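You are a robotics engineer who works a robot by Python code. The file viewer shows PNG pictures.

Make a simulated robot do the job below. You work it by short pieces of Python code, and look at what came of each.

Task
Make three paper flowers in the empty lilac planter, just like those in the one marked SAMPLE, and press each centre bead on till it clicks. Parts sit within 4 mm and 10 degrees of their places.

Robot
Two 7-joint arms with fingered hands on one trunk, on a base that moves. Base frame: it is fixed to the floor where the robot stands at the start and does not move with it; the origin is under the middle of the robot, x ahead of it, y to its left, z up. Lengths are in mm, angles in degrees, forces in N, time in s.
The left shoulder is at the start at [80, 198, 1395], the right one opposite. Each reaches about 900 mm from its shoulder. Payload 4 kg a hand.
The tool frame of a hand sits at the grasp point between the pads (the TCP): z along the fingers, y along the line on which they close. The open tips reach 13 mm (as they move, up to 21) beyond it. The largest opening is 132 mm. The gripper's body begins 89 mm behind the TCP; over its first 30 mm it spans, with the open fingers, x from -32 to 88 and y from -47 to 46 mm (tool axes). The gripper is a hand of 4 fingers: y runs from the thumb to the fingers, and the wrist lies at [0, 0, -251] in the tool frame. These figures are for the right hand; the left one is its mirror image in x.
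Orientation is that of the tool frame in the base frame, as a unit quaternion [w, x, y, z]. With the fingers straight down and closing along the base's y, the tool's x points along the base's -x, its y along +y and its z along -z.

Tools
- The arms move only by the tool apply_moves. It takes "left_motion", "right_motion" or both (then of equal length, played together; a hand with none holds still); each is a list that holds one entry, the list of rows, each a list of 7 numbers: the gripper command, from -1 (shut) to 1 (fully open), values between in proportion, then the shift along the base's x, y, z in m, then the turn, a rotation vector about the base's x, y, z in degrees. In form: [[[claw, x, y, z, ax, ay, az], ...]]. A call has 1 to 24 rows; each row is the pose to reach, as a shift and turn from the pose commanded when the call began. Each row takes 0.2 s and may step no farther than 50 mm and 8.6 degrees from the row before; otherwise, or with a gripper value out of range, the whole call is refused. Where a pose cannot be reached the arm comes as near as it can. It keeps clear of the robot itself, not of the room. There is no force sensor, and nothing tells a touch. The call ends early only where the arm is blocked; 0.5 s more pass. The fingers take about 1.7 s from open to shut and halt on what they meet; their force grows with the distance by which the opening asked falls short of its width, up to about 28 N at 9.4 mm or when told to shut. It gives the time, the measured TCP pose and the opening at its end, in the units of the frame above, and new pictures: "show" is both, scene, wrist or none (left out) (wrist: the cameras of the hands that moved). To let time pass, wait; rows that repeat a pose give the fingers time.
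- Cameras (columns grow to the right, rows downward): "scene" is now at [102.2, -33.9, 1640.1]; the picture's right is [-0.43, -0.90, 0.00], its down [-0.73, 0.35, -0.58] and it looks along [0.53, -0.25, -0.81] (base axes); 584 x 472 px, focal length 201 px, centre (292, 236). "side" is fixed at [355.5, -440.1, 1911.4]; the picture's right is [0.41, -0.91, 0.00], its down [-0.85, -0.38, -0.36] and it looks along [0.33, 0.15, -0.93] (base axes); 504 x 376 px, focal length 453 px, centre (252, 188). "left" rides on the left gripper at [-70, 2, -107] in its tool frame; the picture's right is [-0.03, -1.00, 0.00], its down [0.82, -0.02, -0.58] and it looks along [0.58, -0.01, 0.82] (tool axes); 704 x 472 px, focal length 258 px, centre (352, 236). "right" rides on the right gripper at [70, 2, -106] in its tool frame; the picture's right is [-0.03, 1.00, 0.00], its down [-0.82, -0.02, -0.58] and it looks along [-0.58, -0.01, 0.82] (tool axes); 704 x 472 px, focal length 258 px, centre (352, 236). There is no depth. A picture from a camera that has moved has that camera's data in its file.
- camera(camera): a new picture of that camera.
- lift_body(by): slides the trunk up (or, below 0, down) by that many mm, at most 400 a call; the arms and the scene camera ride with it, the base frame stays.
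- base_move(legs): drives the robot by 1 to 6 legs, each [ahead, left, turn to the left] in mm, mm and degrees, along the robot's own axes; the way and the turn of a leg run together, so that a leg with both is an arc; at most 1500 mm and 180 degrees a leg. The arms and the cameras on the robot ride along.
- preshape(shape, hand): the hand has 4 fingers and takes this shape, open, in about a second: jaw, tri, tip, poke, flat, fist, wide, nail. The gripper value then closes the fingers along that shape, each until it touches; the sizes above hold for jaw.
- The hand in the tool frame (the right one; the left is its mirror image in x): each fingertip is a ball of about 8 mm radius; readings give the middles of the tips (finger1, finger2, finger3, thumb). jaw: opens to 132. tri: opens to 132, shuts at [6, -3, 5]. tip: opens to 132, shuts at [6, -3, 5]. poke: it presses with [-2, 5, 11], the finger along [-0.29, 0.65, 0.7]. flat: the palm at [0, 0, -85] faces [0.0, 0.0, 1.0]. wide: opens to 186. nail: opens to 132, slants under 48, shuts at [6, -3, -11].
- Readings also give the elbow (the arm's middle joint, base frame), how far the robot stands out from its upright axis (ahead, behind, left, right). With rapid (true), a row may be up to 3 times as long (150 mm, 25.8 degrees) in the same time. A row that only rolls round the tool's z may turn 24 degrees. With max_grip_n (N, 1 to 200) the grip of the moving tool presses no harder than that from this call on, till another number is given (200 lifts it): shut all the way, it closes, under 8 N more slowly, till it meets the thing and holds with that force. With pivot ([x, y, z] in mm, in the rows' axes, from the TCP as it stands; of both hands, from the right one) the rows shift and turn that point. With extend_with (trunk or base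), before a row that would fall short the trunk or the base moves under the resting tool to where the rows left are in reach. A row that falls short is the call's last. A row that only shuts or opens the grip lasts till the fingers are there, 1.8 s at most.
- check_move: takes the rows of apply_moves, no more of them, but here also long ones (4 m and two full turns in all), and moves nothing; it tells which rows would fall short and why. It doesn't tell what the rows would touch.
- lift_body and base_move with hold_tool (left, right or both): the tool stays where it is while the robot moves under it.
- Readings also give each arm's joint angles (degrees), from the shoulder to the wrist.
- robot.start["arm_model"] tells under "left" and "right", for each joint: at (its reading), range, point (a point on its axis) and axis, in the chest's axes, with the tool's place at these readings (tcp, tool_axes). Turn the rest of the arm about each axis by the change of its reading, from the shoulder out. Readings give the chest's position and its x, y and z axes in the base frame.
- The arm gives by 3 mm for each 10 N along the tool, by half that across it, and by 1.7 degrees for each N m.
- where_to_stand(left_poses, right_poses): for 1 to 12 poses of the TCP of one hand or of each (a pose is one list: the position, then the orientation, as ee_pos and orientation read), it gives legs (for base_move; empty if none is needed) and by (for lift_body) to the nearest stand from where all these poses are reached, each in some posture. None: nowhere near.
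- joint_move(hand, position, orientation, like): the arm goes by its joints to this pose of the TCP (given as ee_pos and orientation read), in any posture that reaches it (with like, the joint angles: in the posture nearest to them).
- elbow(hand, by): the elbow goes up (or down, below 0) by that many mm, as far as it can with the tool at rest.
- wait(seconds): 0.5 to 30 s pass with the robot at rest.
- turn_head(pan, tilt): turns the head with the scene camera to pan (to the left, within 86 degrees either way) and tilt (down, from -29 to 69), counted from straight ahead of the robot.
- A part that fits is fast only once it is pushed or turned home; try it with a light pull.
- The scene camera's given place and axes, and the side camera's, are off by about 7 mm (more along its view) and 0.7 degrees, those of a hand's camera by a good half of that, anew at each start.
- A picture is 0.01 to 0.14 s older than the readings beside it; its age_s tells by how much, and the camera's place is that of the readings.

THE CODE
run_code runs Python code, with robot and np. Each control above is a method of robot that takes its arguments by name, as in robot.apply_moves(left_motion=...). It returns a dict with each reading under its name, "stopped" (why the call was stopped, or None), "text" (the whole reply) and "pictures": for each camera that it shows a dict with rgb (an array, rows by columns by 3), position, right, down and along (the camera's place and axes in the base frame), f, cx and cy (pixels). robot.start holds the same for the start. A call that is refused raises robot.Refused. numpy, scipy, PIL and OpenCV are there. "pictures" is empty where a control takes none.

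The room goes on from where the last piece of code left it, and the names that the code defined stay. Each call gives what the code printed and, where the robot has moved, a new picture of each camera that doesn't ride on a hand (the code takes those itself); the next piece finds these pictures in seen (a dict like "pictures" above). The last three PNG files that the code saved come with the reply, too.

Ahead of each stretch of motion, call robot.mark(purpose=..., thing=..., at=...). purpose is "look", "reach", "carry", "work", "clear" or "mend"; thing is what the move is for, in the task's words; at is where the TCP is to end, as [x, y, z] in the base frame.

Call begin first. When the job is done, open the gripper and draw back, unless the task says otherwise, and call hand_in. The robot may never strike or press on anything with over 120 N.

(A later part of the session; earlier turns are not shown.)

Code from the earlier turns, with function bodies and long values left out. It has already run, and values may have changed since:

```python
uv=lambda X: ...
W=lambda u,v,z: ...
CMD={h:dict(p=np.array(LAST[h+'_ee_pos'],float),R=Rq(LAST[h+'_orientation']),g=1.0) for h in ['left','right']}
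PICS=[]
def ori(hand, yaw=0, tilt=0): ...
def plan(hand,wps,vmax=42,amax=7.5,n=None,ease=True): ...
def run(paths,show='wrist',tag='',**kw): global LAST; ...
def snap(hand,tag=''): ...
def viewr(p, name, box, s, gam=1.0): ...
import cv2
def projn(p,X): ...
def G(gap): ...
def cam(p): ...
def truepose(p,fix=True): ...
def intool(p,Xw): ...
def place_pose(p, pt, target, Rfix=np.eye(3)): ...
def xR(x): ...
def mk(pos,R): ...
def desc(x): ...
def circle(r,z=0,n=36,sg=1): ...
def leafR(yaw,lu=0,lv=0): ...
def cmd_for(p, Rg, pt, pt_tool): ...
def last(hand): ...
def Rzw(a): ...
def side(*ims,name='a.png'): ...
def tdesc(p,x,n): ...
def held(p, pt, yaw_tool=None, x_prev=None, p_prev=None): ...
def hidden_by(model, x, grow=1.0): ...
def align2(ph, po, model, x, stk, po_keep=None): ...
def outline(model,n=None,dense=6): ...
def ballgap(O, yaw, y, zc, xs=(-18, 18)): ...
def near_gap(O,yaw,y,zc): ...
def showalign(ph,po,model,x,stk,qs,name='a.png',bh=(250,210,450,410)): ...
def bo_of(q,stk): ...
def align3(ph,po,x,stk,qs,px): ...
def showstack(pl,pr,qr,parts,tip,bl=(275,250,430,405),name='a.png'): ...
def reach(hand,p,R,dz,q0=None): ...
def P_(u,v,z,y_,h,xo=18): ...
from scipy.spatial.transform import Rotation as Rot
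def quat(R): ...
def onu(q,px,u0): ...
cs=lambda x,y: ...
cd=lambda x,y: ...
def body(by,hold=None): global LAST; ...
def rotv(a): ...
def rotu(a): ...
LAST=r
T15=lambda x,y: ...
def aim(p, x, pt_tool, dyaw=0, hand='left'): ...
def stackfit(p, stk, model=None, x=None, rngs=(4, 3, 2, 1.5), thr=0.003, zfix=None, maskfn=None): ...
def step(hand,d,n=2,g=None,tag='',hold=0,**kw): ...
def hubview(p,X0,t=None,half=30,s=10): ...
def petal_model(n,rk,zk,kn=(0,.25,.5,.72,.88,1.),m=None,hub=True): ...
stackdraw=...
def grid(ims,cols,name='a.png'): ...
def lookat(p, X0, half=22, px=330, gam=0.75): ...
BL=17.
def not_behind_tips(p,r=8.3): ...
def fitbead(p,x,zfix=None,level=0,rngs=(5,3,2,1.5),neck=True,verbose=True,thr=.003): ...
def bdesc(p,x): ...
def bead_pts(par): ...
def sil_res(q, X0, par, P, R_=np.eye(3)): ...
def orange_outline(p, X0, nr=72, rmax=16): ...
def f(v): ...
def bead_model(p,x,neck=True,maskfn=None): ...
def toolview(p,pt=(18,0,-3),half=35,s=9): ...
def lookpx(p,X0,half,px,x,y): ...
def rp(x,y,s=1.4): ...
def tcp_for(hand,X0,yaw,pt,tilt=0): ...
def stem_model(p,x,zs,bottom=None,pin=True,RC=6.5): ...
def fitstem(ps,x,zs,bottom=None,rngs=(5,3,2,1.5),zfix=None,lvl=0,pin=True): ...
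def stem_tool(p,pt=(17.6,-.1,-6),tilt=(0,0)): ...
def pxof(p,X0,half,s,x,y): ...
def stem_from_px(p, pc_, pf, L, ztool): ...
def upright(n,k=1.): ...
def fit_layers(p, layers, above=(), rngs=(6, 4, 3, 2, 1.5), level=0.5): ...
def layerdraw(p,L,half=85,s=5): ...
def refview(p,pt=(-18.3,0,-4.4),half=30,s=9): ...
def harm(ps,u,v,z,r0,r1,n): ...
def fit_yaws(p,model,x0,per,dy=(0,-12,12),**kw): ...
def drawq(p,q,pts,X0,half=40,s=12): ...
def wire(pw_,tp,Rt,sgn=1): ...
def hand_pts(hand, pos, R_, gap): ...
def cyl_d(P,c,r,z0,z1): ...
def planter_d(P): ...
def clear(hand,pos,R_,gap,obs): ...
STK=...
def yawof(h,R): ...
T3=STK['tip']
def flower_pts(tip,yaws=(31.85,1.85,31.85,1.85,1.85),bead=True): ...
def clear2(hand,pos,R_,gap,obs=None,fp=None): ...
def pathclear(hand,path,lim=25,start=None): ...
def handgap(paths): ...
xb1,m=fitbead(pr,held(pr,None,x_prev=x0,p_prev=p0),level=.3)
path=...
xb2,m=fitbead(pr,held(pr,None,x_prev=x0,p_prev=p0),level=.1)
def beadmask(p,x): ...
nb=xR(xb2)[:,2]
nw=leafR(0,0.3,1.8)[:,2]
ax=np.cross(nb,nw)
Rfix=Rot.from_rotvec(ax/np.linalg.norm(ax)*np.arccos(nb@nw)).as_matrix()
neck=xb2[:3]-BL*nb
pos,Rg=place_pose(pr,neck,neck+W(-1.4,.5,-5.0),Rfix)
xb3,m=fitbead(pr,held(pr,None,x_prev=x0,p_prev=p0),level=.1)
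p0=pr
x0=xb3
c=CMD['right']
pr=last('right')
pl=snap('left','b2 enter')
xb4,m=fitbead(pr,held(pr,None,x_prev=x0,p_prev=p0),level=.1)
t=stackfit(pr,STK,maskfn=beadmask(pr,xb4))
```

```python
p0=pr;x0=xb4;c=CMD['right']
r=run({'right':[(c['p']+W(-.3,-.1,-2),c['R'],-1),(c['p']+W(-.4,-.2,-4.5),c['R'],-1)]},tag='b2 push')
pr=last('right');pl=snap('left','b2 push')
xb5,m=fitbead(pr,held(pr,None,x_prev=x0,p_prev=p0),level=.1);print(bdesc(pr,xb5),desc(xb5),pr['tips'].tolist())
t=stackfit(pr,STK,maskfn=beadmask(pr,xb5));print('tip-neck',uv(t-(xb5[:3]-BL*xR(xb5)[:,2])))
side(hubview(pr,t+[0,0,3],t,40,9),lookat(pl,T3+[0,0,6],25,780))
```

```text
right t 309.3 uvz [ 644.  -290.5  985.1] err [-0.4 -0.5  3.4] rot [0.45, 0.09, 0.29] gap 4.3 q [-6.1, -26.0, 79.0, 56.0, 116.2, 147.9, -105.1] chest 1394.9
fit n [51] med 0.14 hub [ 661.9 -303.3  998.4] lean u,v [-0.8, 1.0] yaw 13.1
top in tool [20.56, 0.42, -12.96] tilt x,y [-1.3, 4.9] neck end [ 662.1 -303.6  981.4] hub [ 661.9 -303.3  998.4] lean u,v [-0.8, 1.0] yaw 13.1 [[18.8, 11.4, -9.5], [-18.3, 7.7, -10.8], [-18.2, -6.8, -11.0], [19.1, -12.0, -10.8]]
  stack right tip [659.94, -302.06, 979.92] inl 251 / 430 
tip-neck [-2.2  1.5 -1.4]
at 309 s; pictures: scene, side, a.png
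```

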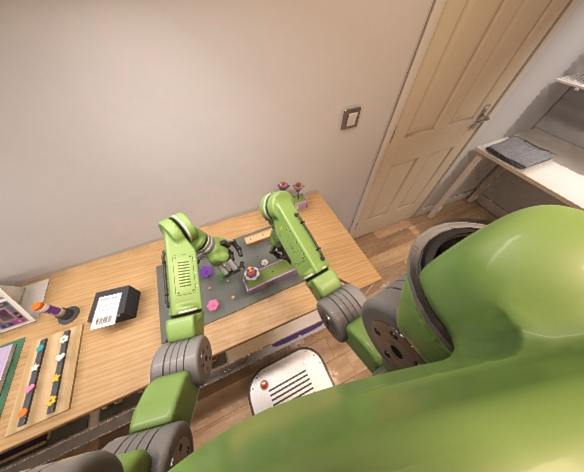

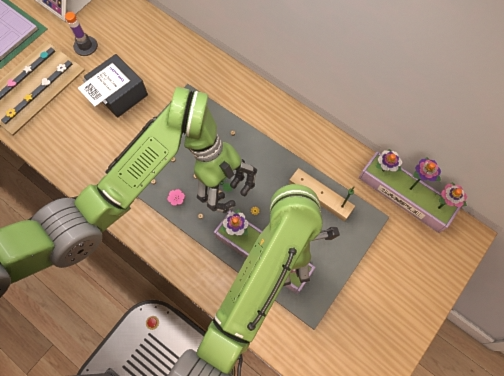

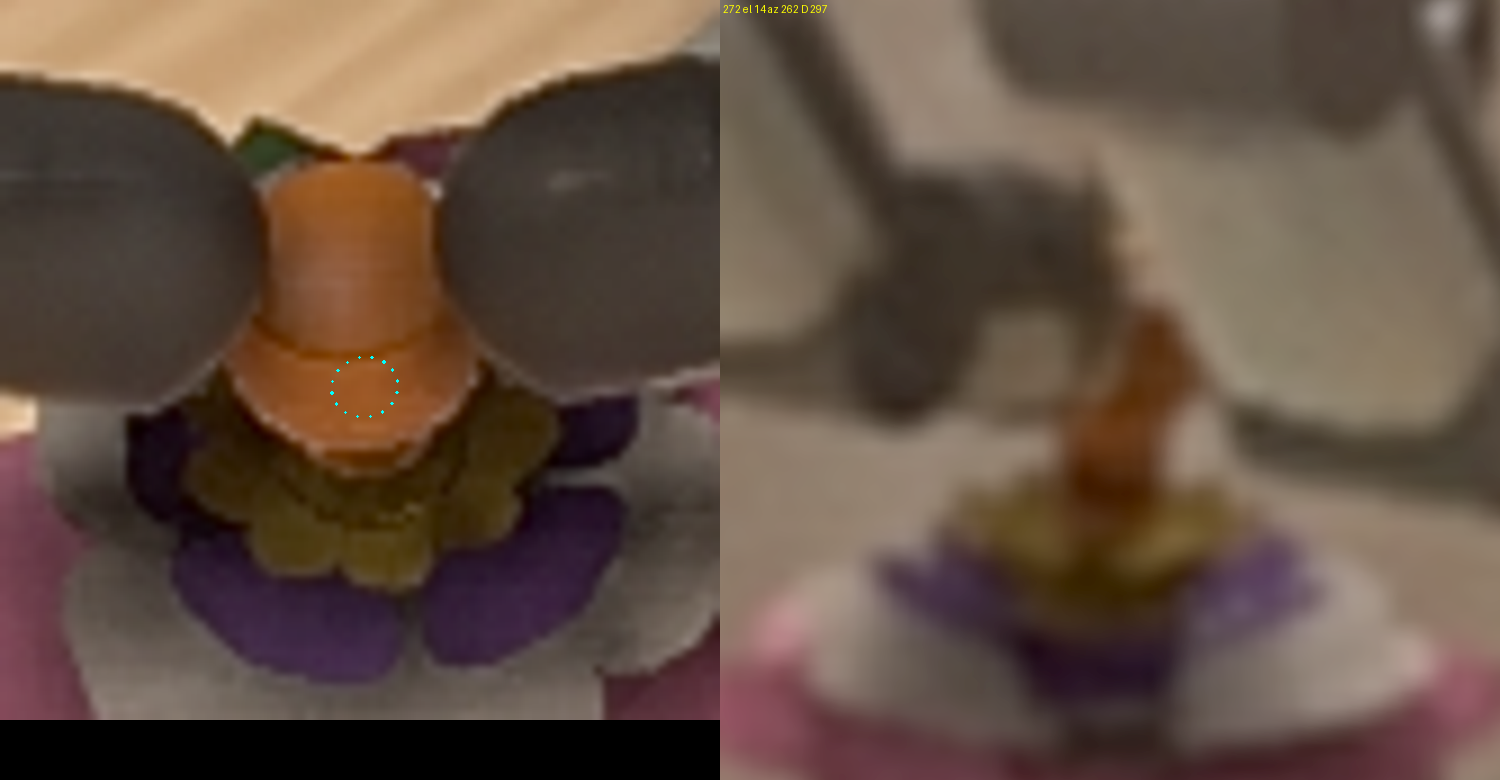

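```python
ims=[lookat(PICS[i],W(656.2,-145.5,955.6),22,380,.6) for i in(153,155,157,159,161)]+[lookat(PICS[i],T3+[0,0,6],22,380,.6) for i in(266,268,270,272)]
grid(ims,5)
for i in(152,154,156,158,160):
    p=PICS[i];tp,Rt=truepose(p)
    x_,_=fitbead(p,mk(W(656.2,-145.5,964) if i>156 else tp+Rt@[18,0,-8],np.eye(3)),level=.3,verbose=False);print(i,p['tag'],bdesc(p,x_),uv(p['tp']),uv(p['tp']-p['cp']))
```

```text
152 b1 upright top in tool [17.34, -1.11, -5.27] tilt x,y [-2.6, -11.9] neck end [ 654.8 -147.9  956. ] [ 649.2 -129.1  967.5] [ 0.8 -0.3  3.4]
154 b1 enter top in tool [17.99, -0.84, -7.22] tilt x,y [-7.6, -11.8] neck end [ 658.  -147.8  952. ] [ 650.7 -129.2  961.9] [ 1.2 -0.7  3.8]
156 b1 push top in tool [18.18, -0.88, -7.08] tilt x,y [-2.0, -10.8] neck end [ 656.8 -146.9  947.7] [ 649.3 -129.6  957.6] [-0.1 -1.1  4. ]
158 b1 let go top in tool [17.63, 0.9, 3.52] tilt x,y [-1.0, -0.6] neck end [ 656.9 -146.2  946.9] [ 651.3 -129.4  965.8] [ 2.  -0.9  2.1]
160 b1 press top in tool [18.68, 0.45, -5.63] tilt x,y [0.4, -1.0] neck end [ 657.2 -145.8  949.2] [ 649.4 -128.3  959.1] [ 1.2 -0.   7.4]
at 309 s; pictures: a.png
```

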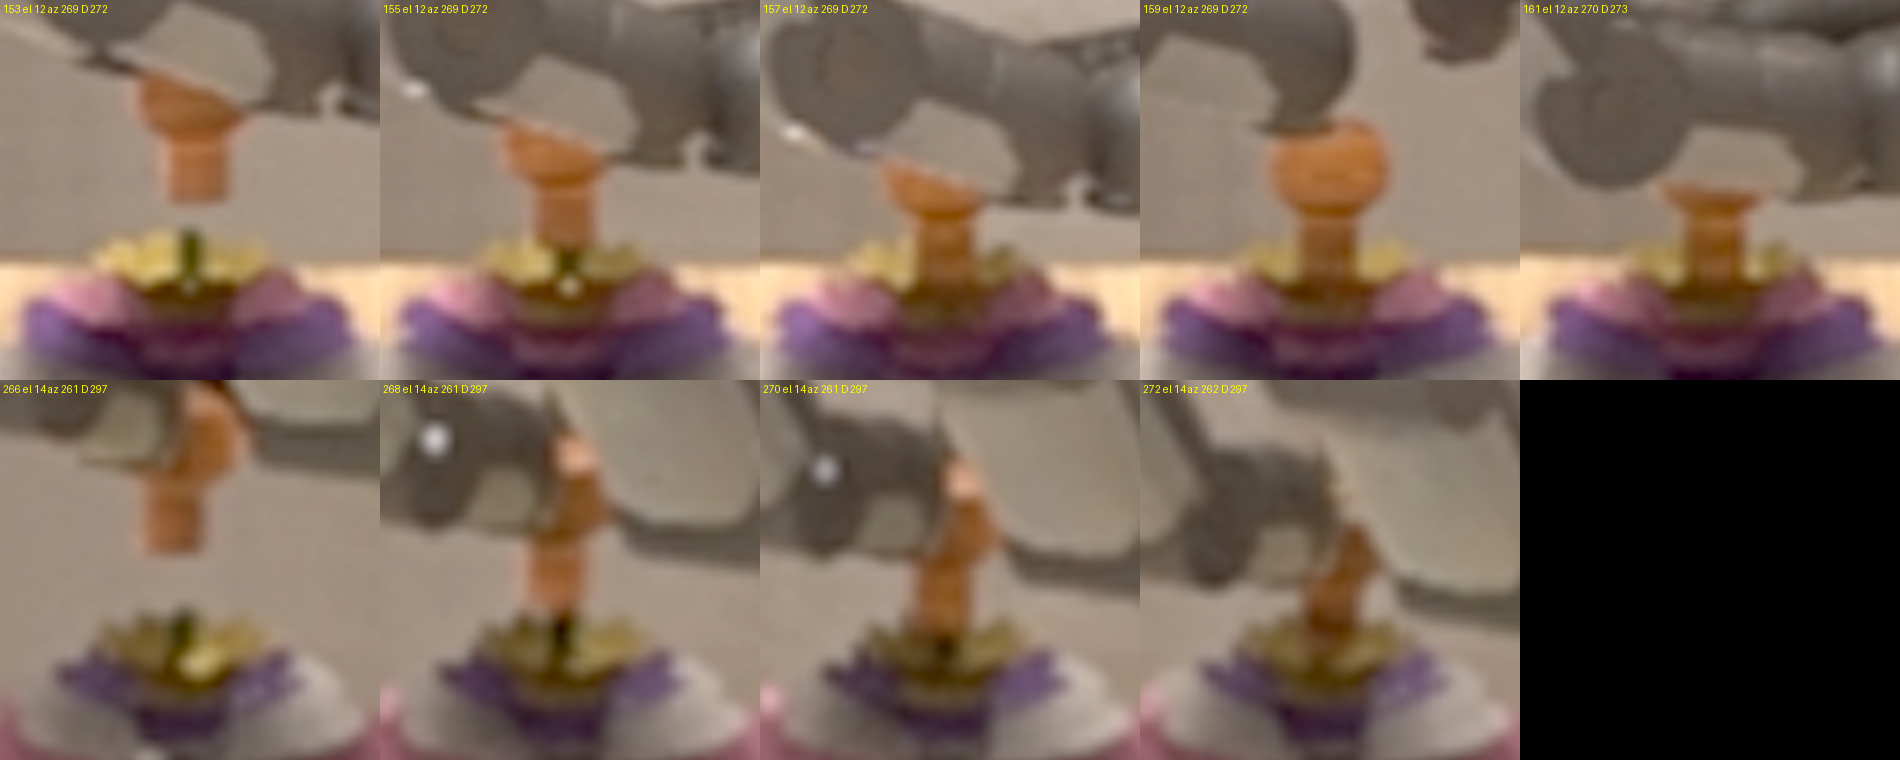

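```python
p0=pr;x0=xb5;c=CMD['right'];robot.mark(purpose='work',thing='centre bead for the medium flower',at=(c['p']+W(1,-4,-1)).tolist())
Rf=upright(leafR(0,-.3,1.5)[:,2]);pos,Rg=place_pose(pr,T3,T3+W(1.4,-4.0,-.7),Rf)
r=run({'right':plan('right',[(pos,Rg)],n=3,ease=False)},tag='b2 righted')
pr=last('right');pl=snap('left','b2 righted')
xb6,m=fitbead(pr,held(pr,None,x_prev=x0,p_prev=p0),level=.1);print(bdesc(pr,xb6),desc(xb6),pr['tips'].tolist())
S2=dict(parts=[(m_,mk(x_[:3]+W(1.2,-3.6,0),xR(x_))) for m_,x_ in STK['parts']],tip=STK['tip']+W(1.2,-3.8,0))
t=stackfit(pr,S2,maskfn=beadmask(pr,xb6));print('tip-neck',uv(t-(xb6[:3]-BL*xR(xb6)[:,2])))
side(stackdraw(pr,S2,t,None,65,5),lookat(pl,T3+[0,0,6],25,650),viewr(pr,None,(200,150,500,472),2,.7))
```

```text
right t 310.3 uvz [ 647.  -295.1  986. ] err [ 1.1 -1.   4.6] rot [-0.11, 0.03, 0.26] gap 4.4 q [-4.7, -25.3, 79.0, 55.2, 117.1, 148.1, -106.3] chest 1394.8
fit n [36] med 0.26 hub [ 666.9 -309.1 1004.4] lean u,v [2.8, -4.1] yaw 13.1
top in tool [23.59, 0.53, -18.9] tilt x,y [3.8, 5.9] neck end [ 666.  -307.9  987.4] hub [ 666.9 -309.1 1004.4] lean u,v [2.8, -4.1] yaw 13.1 [[18.8, 11.4, -9.5], [-18.3, 7.7, -10.8], [-18.2, -6.8, -11.0], [19.1, -12.0, -10.8]]
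  stack right tip [661.68, -305.46, 980.1] inl 212 / 422 
tip-neck [-4.4  2.4 -7.3]
at 310 s; pictures: scene, side, a.png
```

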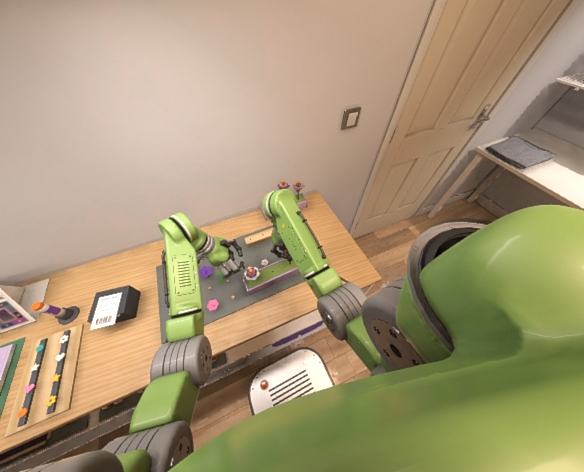

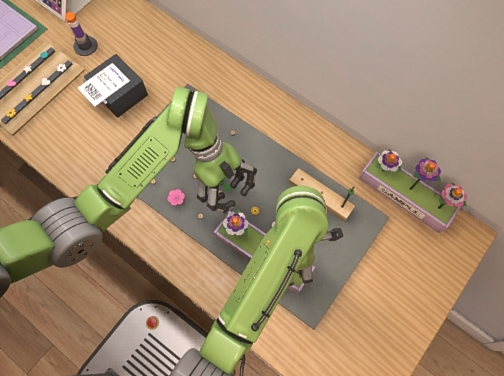

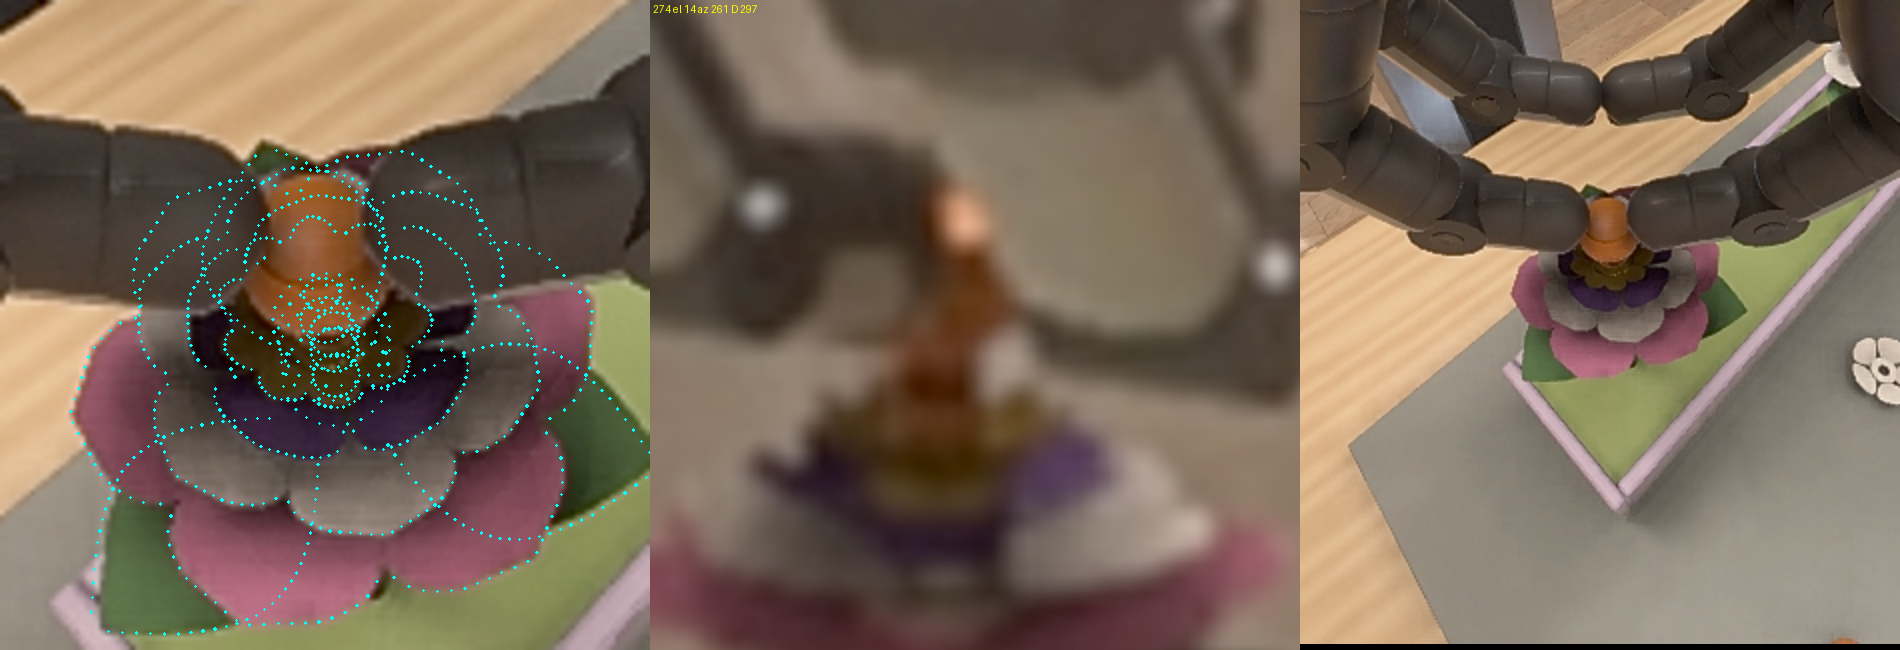

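```python
c=CMD['right'];tp,Rt=truepose(pr);Rv=ori('right',140)
TB=t.copy();TB[2]=992.5
posU,RgU=cmd_for(pr,Rv,TB,(18,0,5));print(uv(posU-c['p']))
r=run({'right':[(c['p'],c['R'],G(12)),(c['p'],c['R'],G(21))]+plan('right',[(posU,RgU,G(21))],n=3,ease=False)[0:0]+[(p_,R_,G(21)) for p_,R_,_ in plan('right',[(posU,RgU)],n=3,ease=False)]},tag='b2 let go',max_grip_n=200)
pr=last('right');pl=snap('left','b2 let go')
xb7,m=fitbead(pr,mk(TB+[0,0,1.5],np.eye(3)),level=1);print(bdesc(pr,xb7),desc(xb7),pr['tips'].tolist())
t=stackfit(pr,S2,maskfn=beadmask(pr,xb7));print('tip-neck',uv(t-(xb7[:3]-BL*xR(xb7)[:,2])))
side(stackdraw(pr,S2,t,(m,xb7),65,5),lookat(pl,T3+W(1,-4,6),22,600,.6),lookat(PICS[159],W(656.2,-145.5,955.6),22,600,.6))
```

```text
[ 0.   0.7 11.6]
right t 312.6 uvz [ 648.6 -293.1  995.7] err [2.6 0.3 2.7] rot [-0.01, 0.17, 0.27] gap 20.0 q [-3.3, -28.4, 78.4, 62.1, 121.3, 146.4, -105.0] chest 1394.8
fit n [74] med 0.43 hub [ 664.1 -307.5  995.3] lean u,v [0.0, 0.0] yaw 13.0
top in tool [21.3, -0.31, 1.14] tilt x,y [-0.0, -0.1] neck end [ 664.1 -307.5  978.3] hub [ 664.1 -307.5  995.3] lean u,v [0.0, 0.0] yaw 13.0 [[17.6, 18.0, -9.3], [-18.0, 18.1, -11.0], [-18.3, -19.4, -10.6], [17.8, -19.2, -10.8]]
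  stack right tip [663.52, -307.01, 981.95] inl 299 / 454 
tip-neck [-0.6  0.5  3.6]
at 313 s; pictures: scene, side, a.png
```

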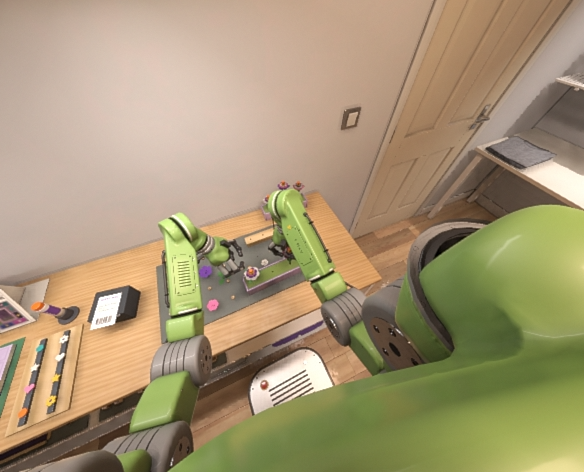

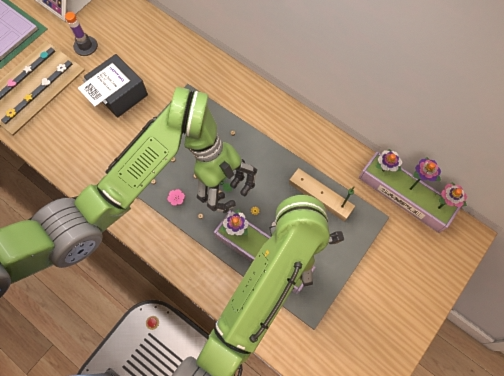

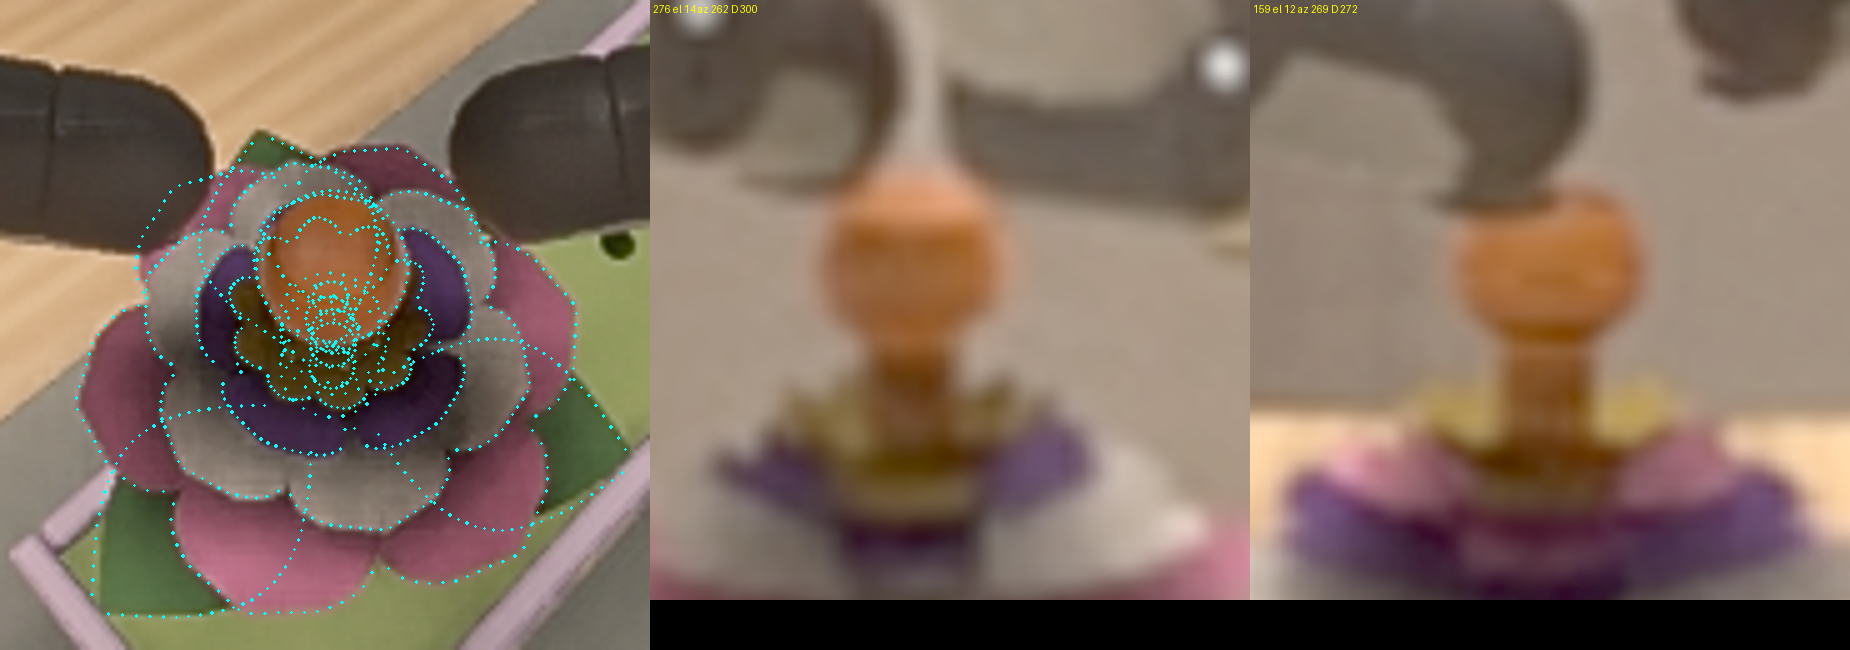

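```python
c=CMD['right'];pos,Rg=aim(pr,xb7,(18.5,0,-1.0),0,'right');print(uv(pos-c['p']))
mid=pos.copy();mid[2]=c['p'][2]
r=run({'right':[(mid,Rg,G(8)),(mid,Rg,-1),(pos,Rg,-1)]},tag='b2 over top',max_grip_n=200)
pr=last('right');pl=snap('left','b2 over top')
xb8,m=fitbead(pr,xb7,level=1);print(bdesc(pr,xb8),desc(xb8),pr['tips'].tolist())
t=stackfit(pr,S2,maskfn=beadmask(pr,xb8))
side(toolview(pr,(18,0,-3),55,5),toolview(PICS[160],(18,0,-3),55,5),lookat(pl,T3+W(1,-4,10),22,550,.6))
```

```text
[ 2.3 -1.6 -2.1]
right t 314.3 uvz [ 649.  -295.8  993.3] err [ 0.7 -0.8  2.4] rot [-0.01, 0.17, 0.27] gap 0.0 q [-2.8, -27.8, 77.9, 61.7, 121.7, 146.0, -105.1] chest 1394.8
fit n [36] med 0.17 hub [ 662.8 -306.5  992.1] lean u,v [0.2, -0.2] yaw 13.0
top in tool [16.82, -1.43, 1.4] tilt x,y [0.1, -0.1] neck end [ 662.7 -306.5  975.1] hub [ 662.8 -306.5  992.1] lean u,v [0.2, -0.2] yaw 13.0 [[18.2, 4.3, -10.8], [-17.9, 4.6, -11.3], [-17.9, -5.4, -10.9], [19.1, -5.8, -11.9]]
  stack right tip [662.48, -306.48, 980.0] inl 260 / 453
at 314 s; pictures: scene, side, a.png
```

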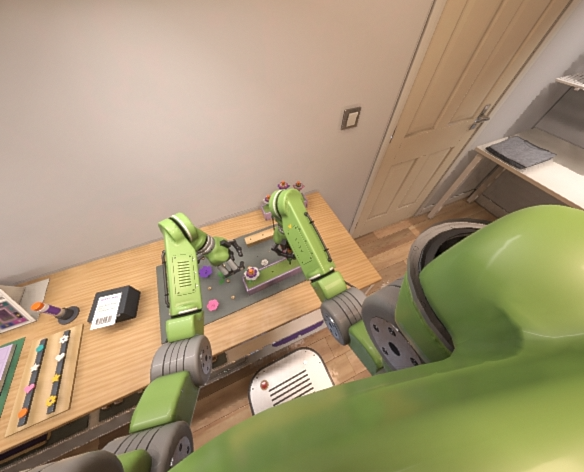

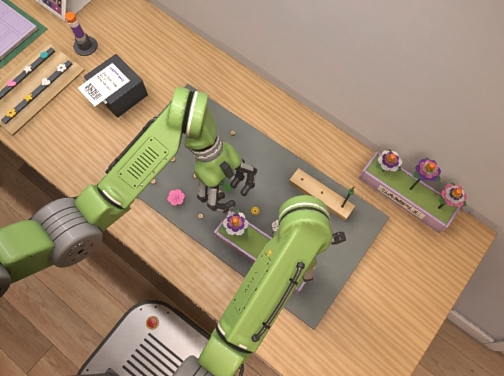

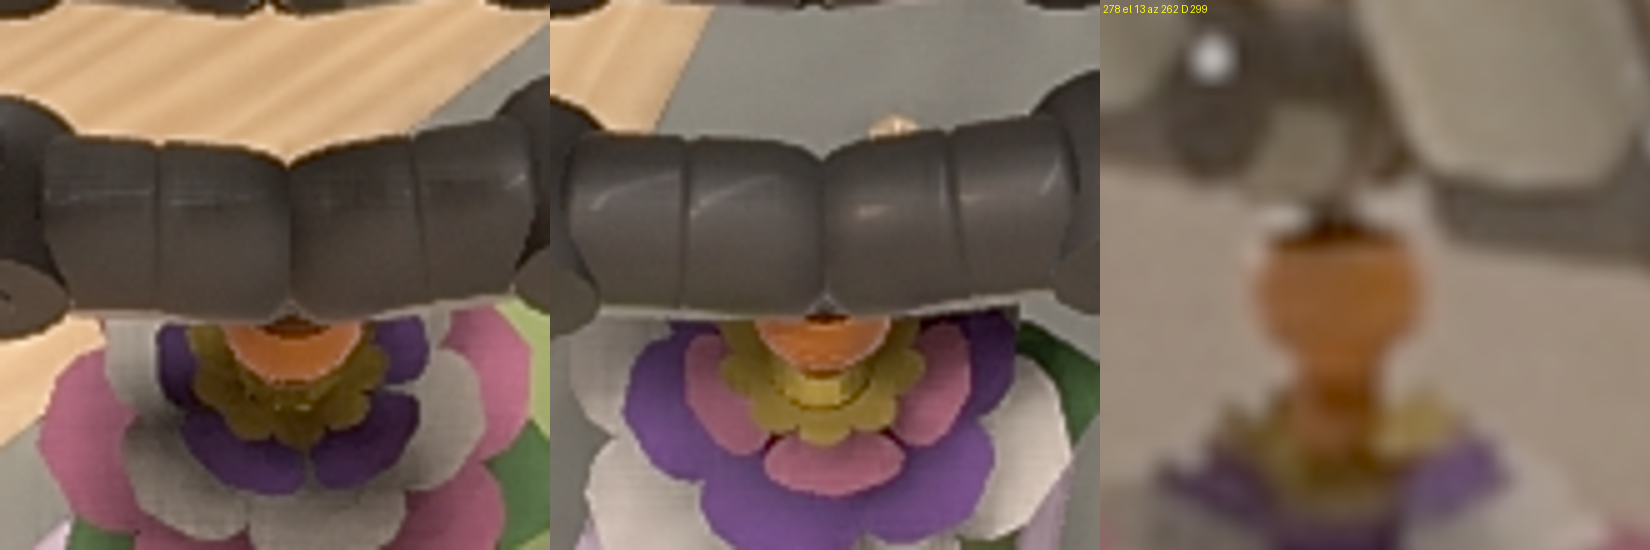

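```python
c=CMD['right'];tp,Rt=truepose(pr);d=Rt@np.array([-.7,-.3,0]);d[2]=0
r=run({'right':[(c['p']+d+[0,0,-z],c['R'],-1) for z in(2.5,4.5,6.5,8,9,9)]},tag='b2 press')
pr=last('right');pl=snap('left','b2 press')
t=stackfit(pr,S2,maskfn=beadmask(pr,xb8));print(pr['tips'].tolist())
side(toolview(pr,(18,0,-3),55,5),toolview(PICS[160],(18,0,-3),55,5),lookat(pl,T3+W(1,-4,10),22,550,.6))
```

```text
right t 315.7 uvz [ 649.6 -294.6  990.3] err [ 1.7 -0.3  8.4] rot [-0.27, -0.34, 0.12] gap 0.0 q [-3.1, -27.3, 76.4, 62.6, 122.4, 144.7, -103.8] chest 1394.7
  stack right tip [663.32, -306.22, 979.16] inl 264 / 452 
[[18.3, 4.2, -11.7], [-17.9, 4.6, -11.3], [-17.9, -5.4, -10.9], [19.1, -5.8, -11.9]]
at 316 s; pictures: scene, side, a.png
```

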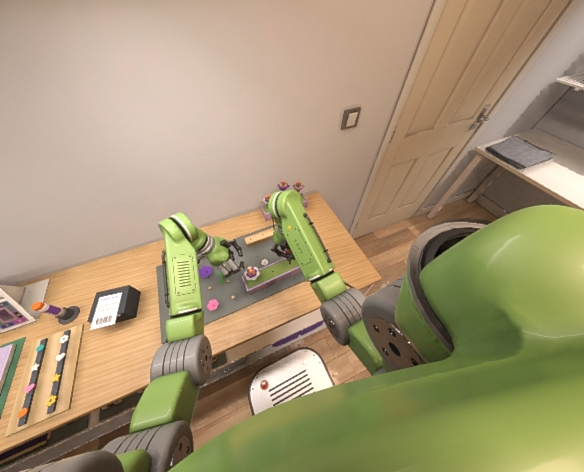

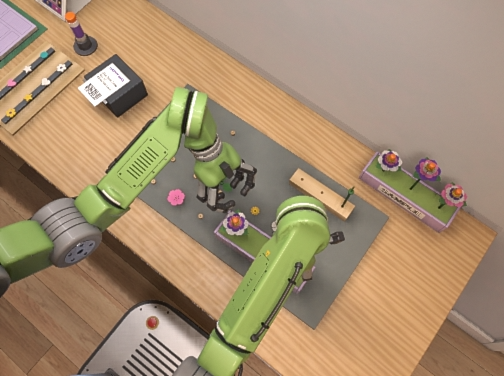

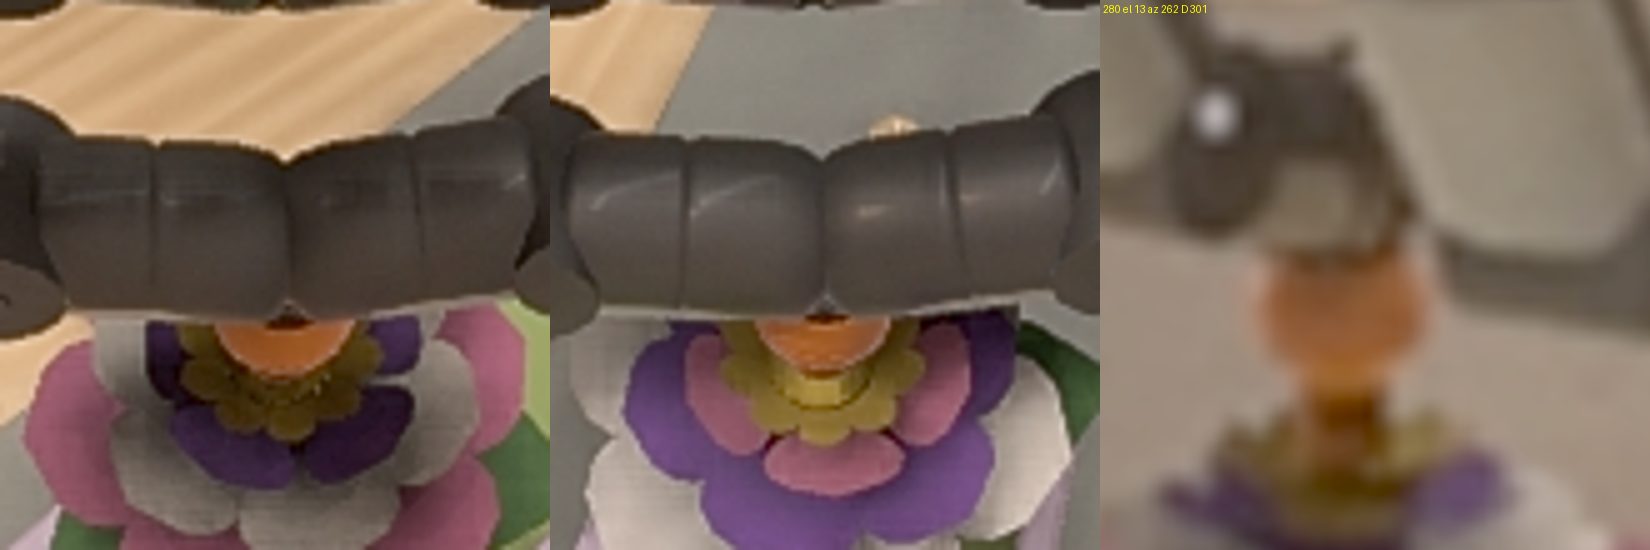

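```python
c=CMD['right'];robot.mark(purpose='clear',thing='centre bead for the medium flower',at=(c['p']+[0,0,30]).tolist())
r=run({'right':[(c['p']+[0,0,z],c['R'],g) for z,g in((4,-1),(9,-1),(16,-1),(24,G(12)),(30,G(22)))]},tag='b2 pressed')
pr=last('right');pl=snap('left','b2 pressed')
xb9,m=fitbead(pr,xb8,level=1);print(bdesc(pr,xb9),desc(xb9))
t=stackfit(pr,S2,maskfn=beadmask(pr,xb9));print('tip-neck',uv(t-(xb9[:3]-BL*xR(xb9)[:,2])))
side(stackdraw(pr,S2,t,(m,xb9),65,5),lookat(pl,T3+W(1,-4,-2),30,600,.6),lookat(PICS[276],T3+W(1,-4,-2),30,600,.6))
print([(p['i'],p['hand'],p['tag']) for p in PICS[158:185]])
```

```text
right t 317.2 uvz [ 649.5 -294.2 1014.5] err [1.6 0.1 2.6] rot [0.09, 0.12, 0.22] gap 16.5 q [-3.0, -28.8, 83.1, 59.2, 118.5, 149.9, -108.1] chest 1394.4
fit n [73] med 0.69 hub [ 673.  -317.9 1029. ] lean u,v [-3.5, -0.9] yaw 13.0
top in tool [32.81, 1.97, -12.43] tilt x,y [-2.3, 2.9] neck end [ 674.1 -317.7 1012.1] hub [ 673.  -317.9 1029. ] lean u,v [-3.5, -0.9] yaw 13.0
  stack right tip [659.81, -305.69, 982.22] inl 332 / 407 
tip-neck [-14.2  12.  -29.9]
[(158, 'right', 'b1 let go'), (159, 'left', ''), (160, 'right', 'b1 press'), (161, 'left', ''), (162, 'right', 'b1 regrip'), (163, 'left', ''), (164, 'right', 'b1 pinch'), (165, 'left', ''), (166, 'right', 'b1 pull'), (167, 'left', ''), (168, 'right', 'M hover'), (169, 'left', ''), (170, 'left', ''), (171, 'left', ''), (172, 'right', 'M down'), (173, 'right', 'M close'), (174, 'right', 'M down2'), (175, 'right', 'M close2'), (176, 'right', 'M lift'), (177, 'right', 'M lift2'), (178, 'right', 'M beside'), (179, 'left', ''), (180, 'right', 'M over'), (181, 'left', ''), (182, 'right', 'M over2'), (183, 'right', 'M enter'), (184, 'right', 'M home')]
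at 317 s; pictures: scene, side, a.png
```

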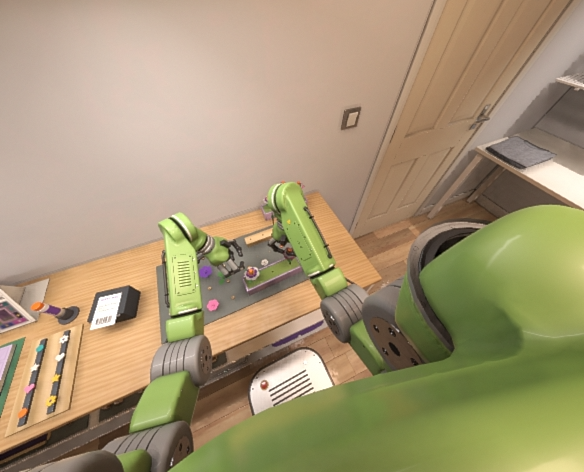

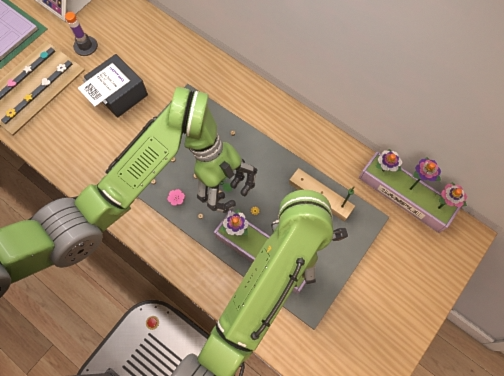

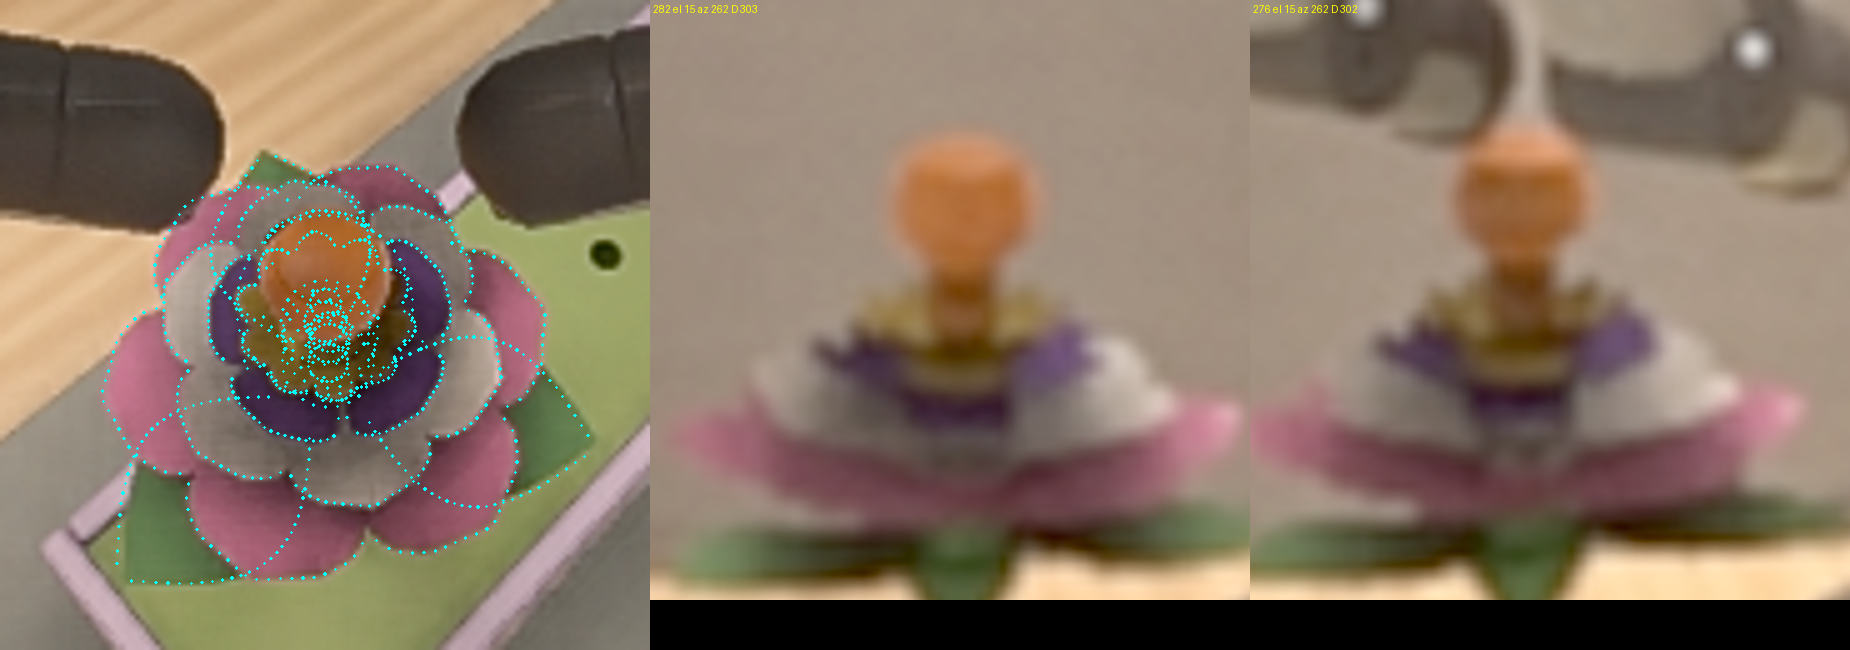

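```python
pr=snap('right','f3 settle');pl=snap('left','f3 settle');print(pr.get('age_s'),LAST['time_s'])
xb9,m=fitbead(pr,mk(t+[0,0,12],np.eye(3)),level=3,zfix=993);print(bdesc(pr,xb9),desc(xb9))
t=stackfit(pr,S2,maskfn=beadmask(pr,xb9),zfix=979.3)
L=fit_layers(pr,[(m_,mk(x_[:3]+t-S2['tip'],xR(x_))) for m_,x_ in S2['parts']])
side(layerdraw(pr,L,65,5),lookat(pl,W(661.4,-306.3,935),75,650,.6),lookat(PICS[276],W(661.4,-306.3,935),75,650,.6))
```

```text
0.035 317.2
fit n [73] med 0.23 hub [ 659.8 -305.6  994.2] lean u,v [0.0, 0.0] yaw 13.0
top in tool [14.89, 1.11, 22.52] tilt x,y [-0.2, -0.1] neck end [ 659.8 -305.7  977.2] hub [ 659.8 -305.6  994.2] lean u,v [0.0, 0.0] yaw 13.0
  stack right tip [659.82, -305.72, 982.25] inl 362 / 465 
   100 hub [ 659.3 -305.   977. ] lean u,v [4.6, -13.3] yaw 1.5
   104 hub [ 659.9 -304.9  972.1] lean u,v [-0.1, 0.5] yaw 145.9
   132 hub [ 659.6 -304.9  967.6] lean u,v [-0.2, 0.1] yaw 32.1
   111 hub [ 660.2 -305.5  963.1] lean u,v [-0.6, 0.6] yaw 0.5
   41 hub [ 660.7 -305.9  960.8] lean u,v [-0.6, 0.3] yaw 34.4
at 317 s; pictures: a.png
```

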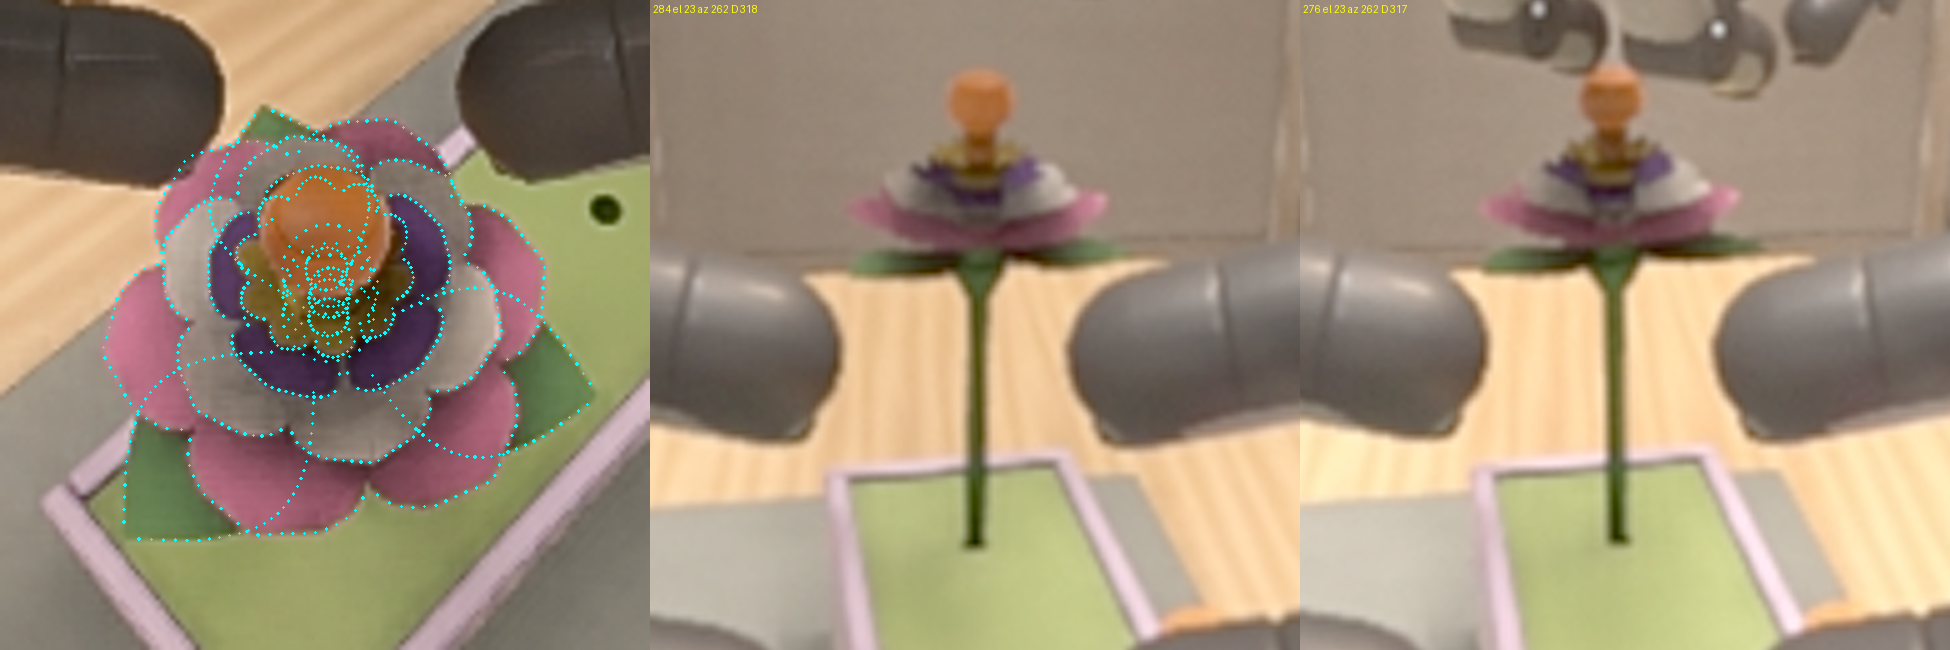

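```python
c=CMD['right'];pos,Rg=aim(pr,xb9,(18.0,0,-7.5),0,'right');print(uv(pos-c['p']))
robot.mark(purpose='work',thing='centre bead for the medium flower (light pull)',at=pos.tolist())
r=run({'right':plan('right',[(pos+[0,0,14],Rg,G(22)),(pos,Rg,G(22))],n=4,ease=False)},tag='b2 regrip')
pr=last('right');pl=snap('left','b2 regrip')
xb10,m=fitbead(pr,xb9,level=3,neck=False);print(bdesc(pr,xb10),desc(xb10))
t=stackfit(pr,S2,maskfn=beadmask(pr,xb10))
side(toolview(pr,(18,0,-5),55,5),toolview(PICS[262],(18,0,-5),55,5),lookat(pl,T3+W(1,-4,-2),30,550,.6));print(PICS[262]['tag'])
```

```text
[ -3.1   1.2 -30. ]
right t 318.4 uvz [ 647.2 -294.6  984.5] err [ 2.5 -1.4  2.7] rot [0.14, 0.22, 0.22] gap 19.8 q [-3.2, -27.9, 75.9, 63.2, 122.8, 144.6, -103.6] chest 1394.4
fit n [74] med 0.2 hub [ 659.7 -305.5  992.9] lean u,v [-0.0, 0.0] yaw 13.0
top in tool [18.32, -0.39, -9.32] tilt x,y [-0.3, -0.0] neck end [ 659.7 -305.5  975.9] hub [ 659.7 -305.5  992.9] lean u,v [-0.0, 0.0] yaw 13.0
  stack right tip [659.45, -305.37, 980.23] inl 269 / 451 
b2 near2
at 318 s; pictures: scene, side, a.png
```

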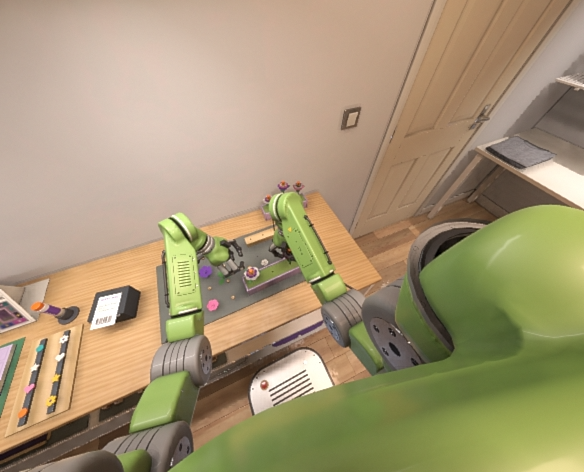

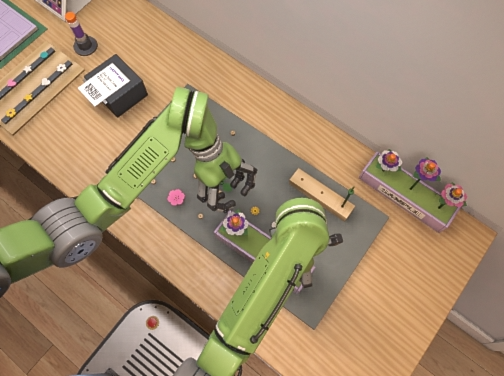

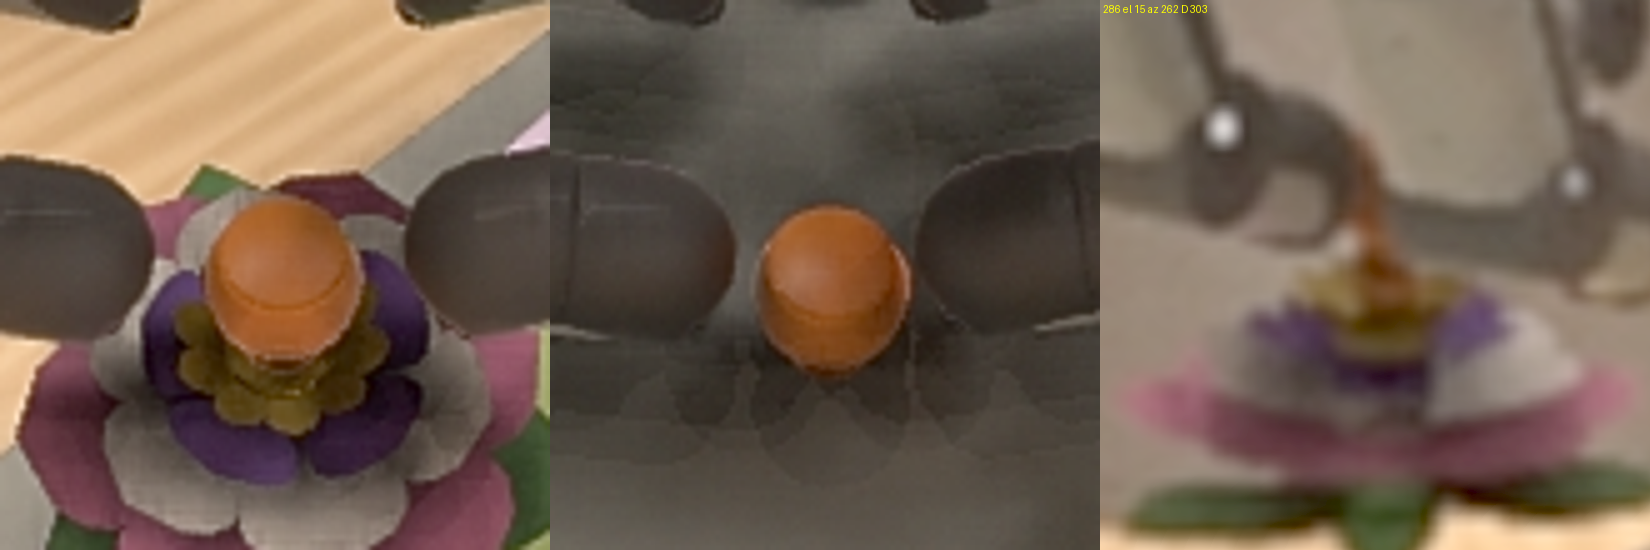

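```python
c=CMD['right'];pA=c['p'].copy()
r=run({'right':[(pA,c['R'],-1)]*3},tag='b2 pinch',max_grip_n=1.5);pr1=last('right');pl1=snap('left','b2 pinch')
r=run({'right':[(pA+[0,0,z],c['R'],-1) for z in(1.7,3.5)]},tag='b2 pull');pr2=last('right');pl2=snap('left','b2 pull')
for p_ in(pr1,pr2):
    t_=stackfit(p_,S2,maskfn=beadmask(p_,xb10));print(np.round(intool(p_,t_),2),p_['tips'].tolist())
q=dict(pl2);
for k_ in('position','right','down','along'): q[k_]=pl1[k_]
grid([toolview(pr1,(18,0,5),60,4),toolview(pr2,(18,0,5),60,4),lookat(pl1,T3+W(1,-4,-10),40,480,.6),lookat(q,T3+W(1,-4,-10),40,480,.6)],4)
```

```text
right t 319.9 uvz [ 647.1 -294.8  984.9] err [ 2.3 -1.7  3.1] rot [0.09, 0.12, 0.22] gap 3.5 q [-3.1, -28.1, 75.9, 63.3, 122.7, 144.6, -103.6] chest 1394.4
right t 320.8 uvz [ 646.  -294.6  987.2] err [ 1.3 -1.5  1.9] rot [0.09, 0.12, 0.22] gap 4.6 q [-3.1, -28.2, 76.7, 63.0, 122.3, 145.2, -104.1] chest 1394.4
  stack right tip [659.19, -306.06, 979.59] inl 218 / 453 
[18.4  0.   4.4] [[18.3, 13.0, -9.8], [-17.9, 6.4, -9.5], [-18.6, -6.0, -9.8], [19.5, -11.9, -10.7]]
  stack right tip [660.77, -306.24, 985.07] inl 216 / 454 
[18.5  0.1  3.6] [[17.8, 13.0, -10.2], [-18.4, 6.9, -10.8], [-17.6, -6.1, -11.2], [19.2, -13.6, -10.5]]
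at 321 s; pictures: scene, side, a.png
```

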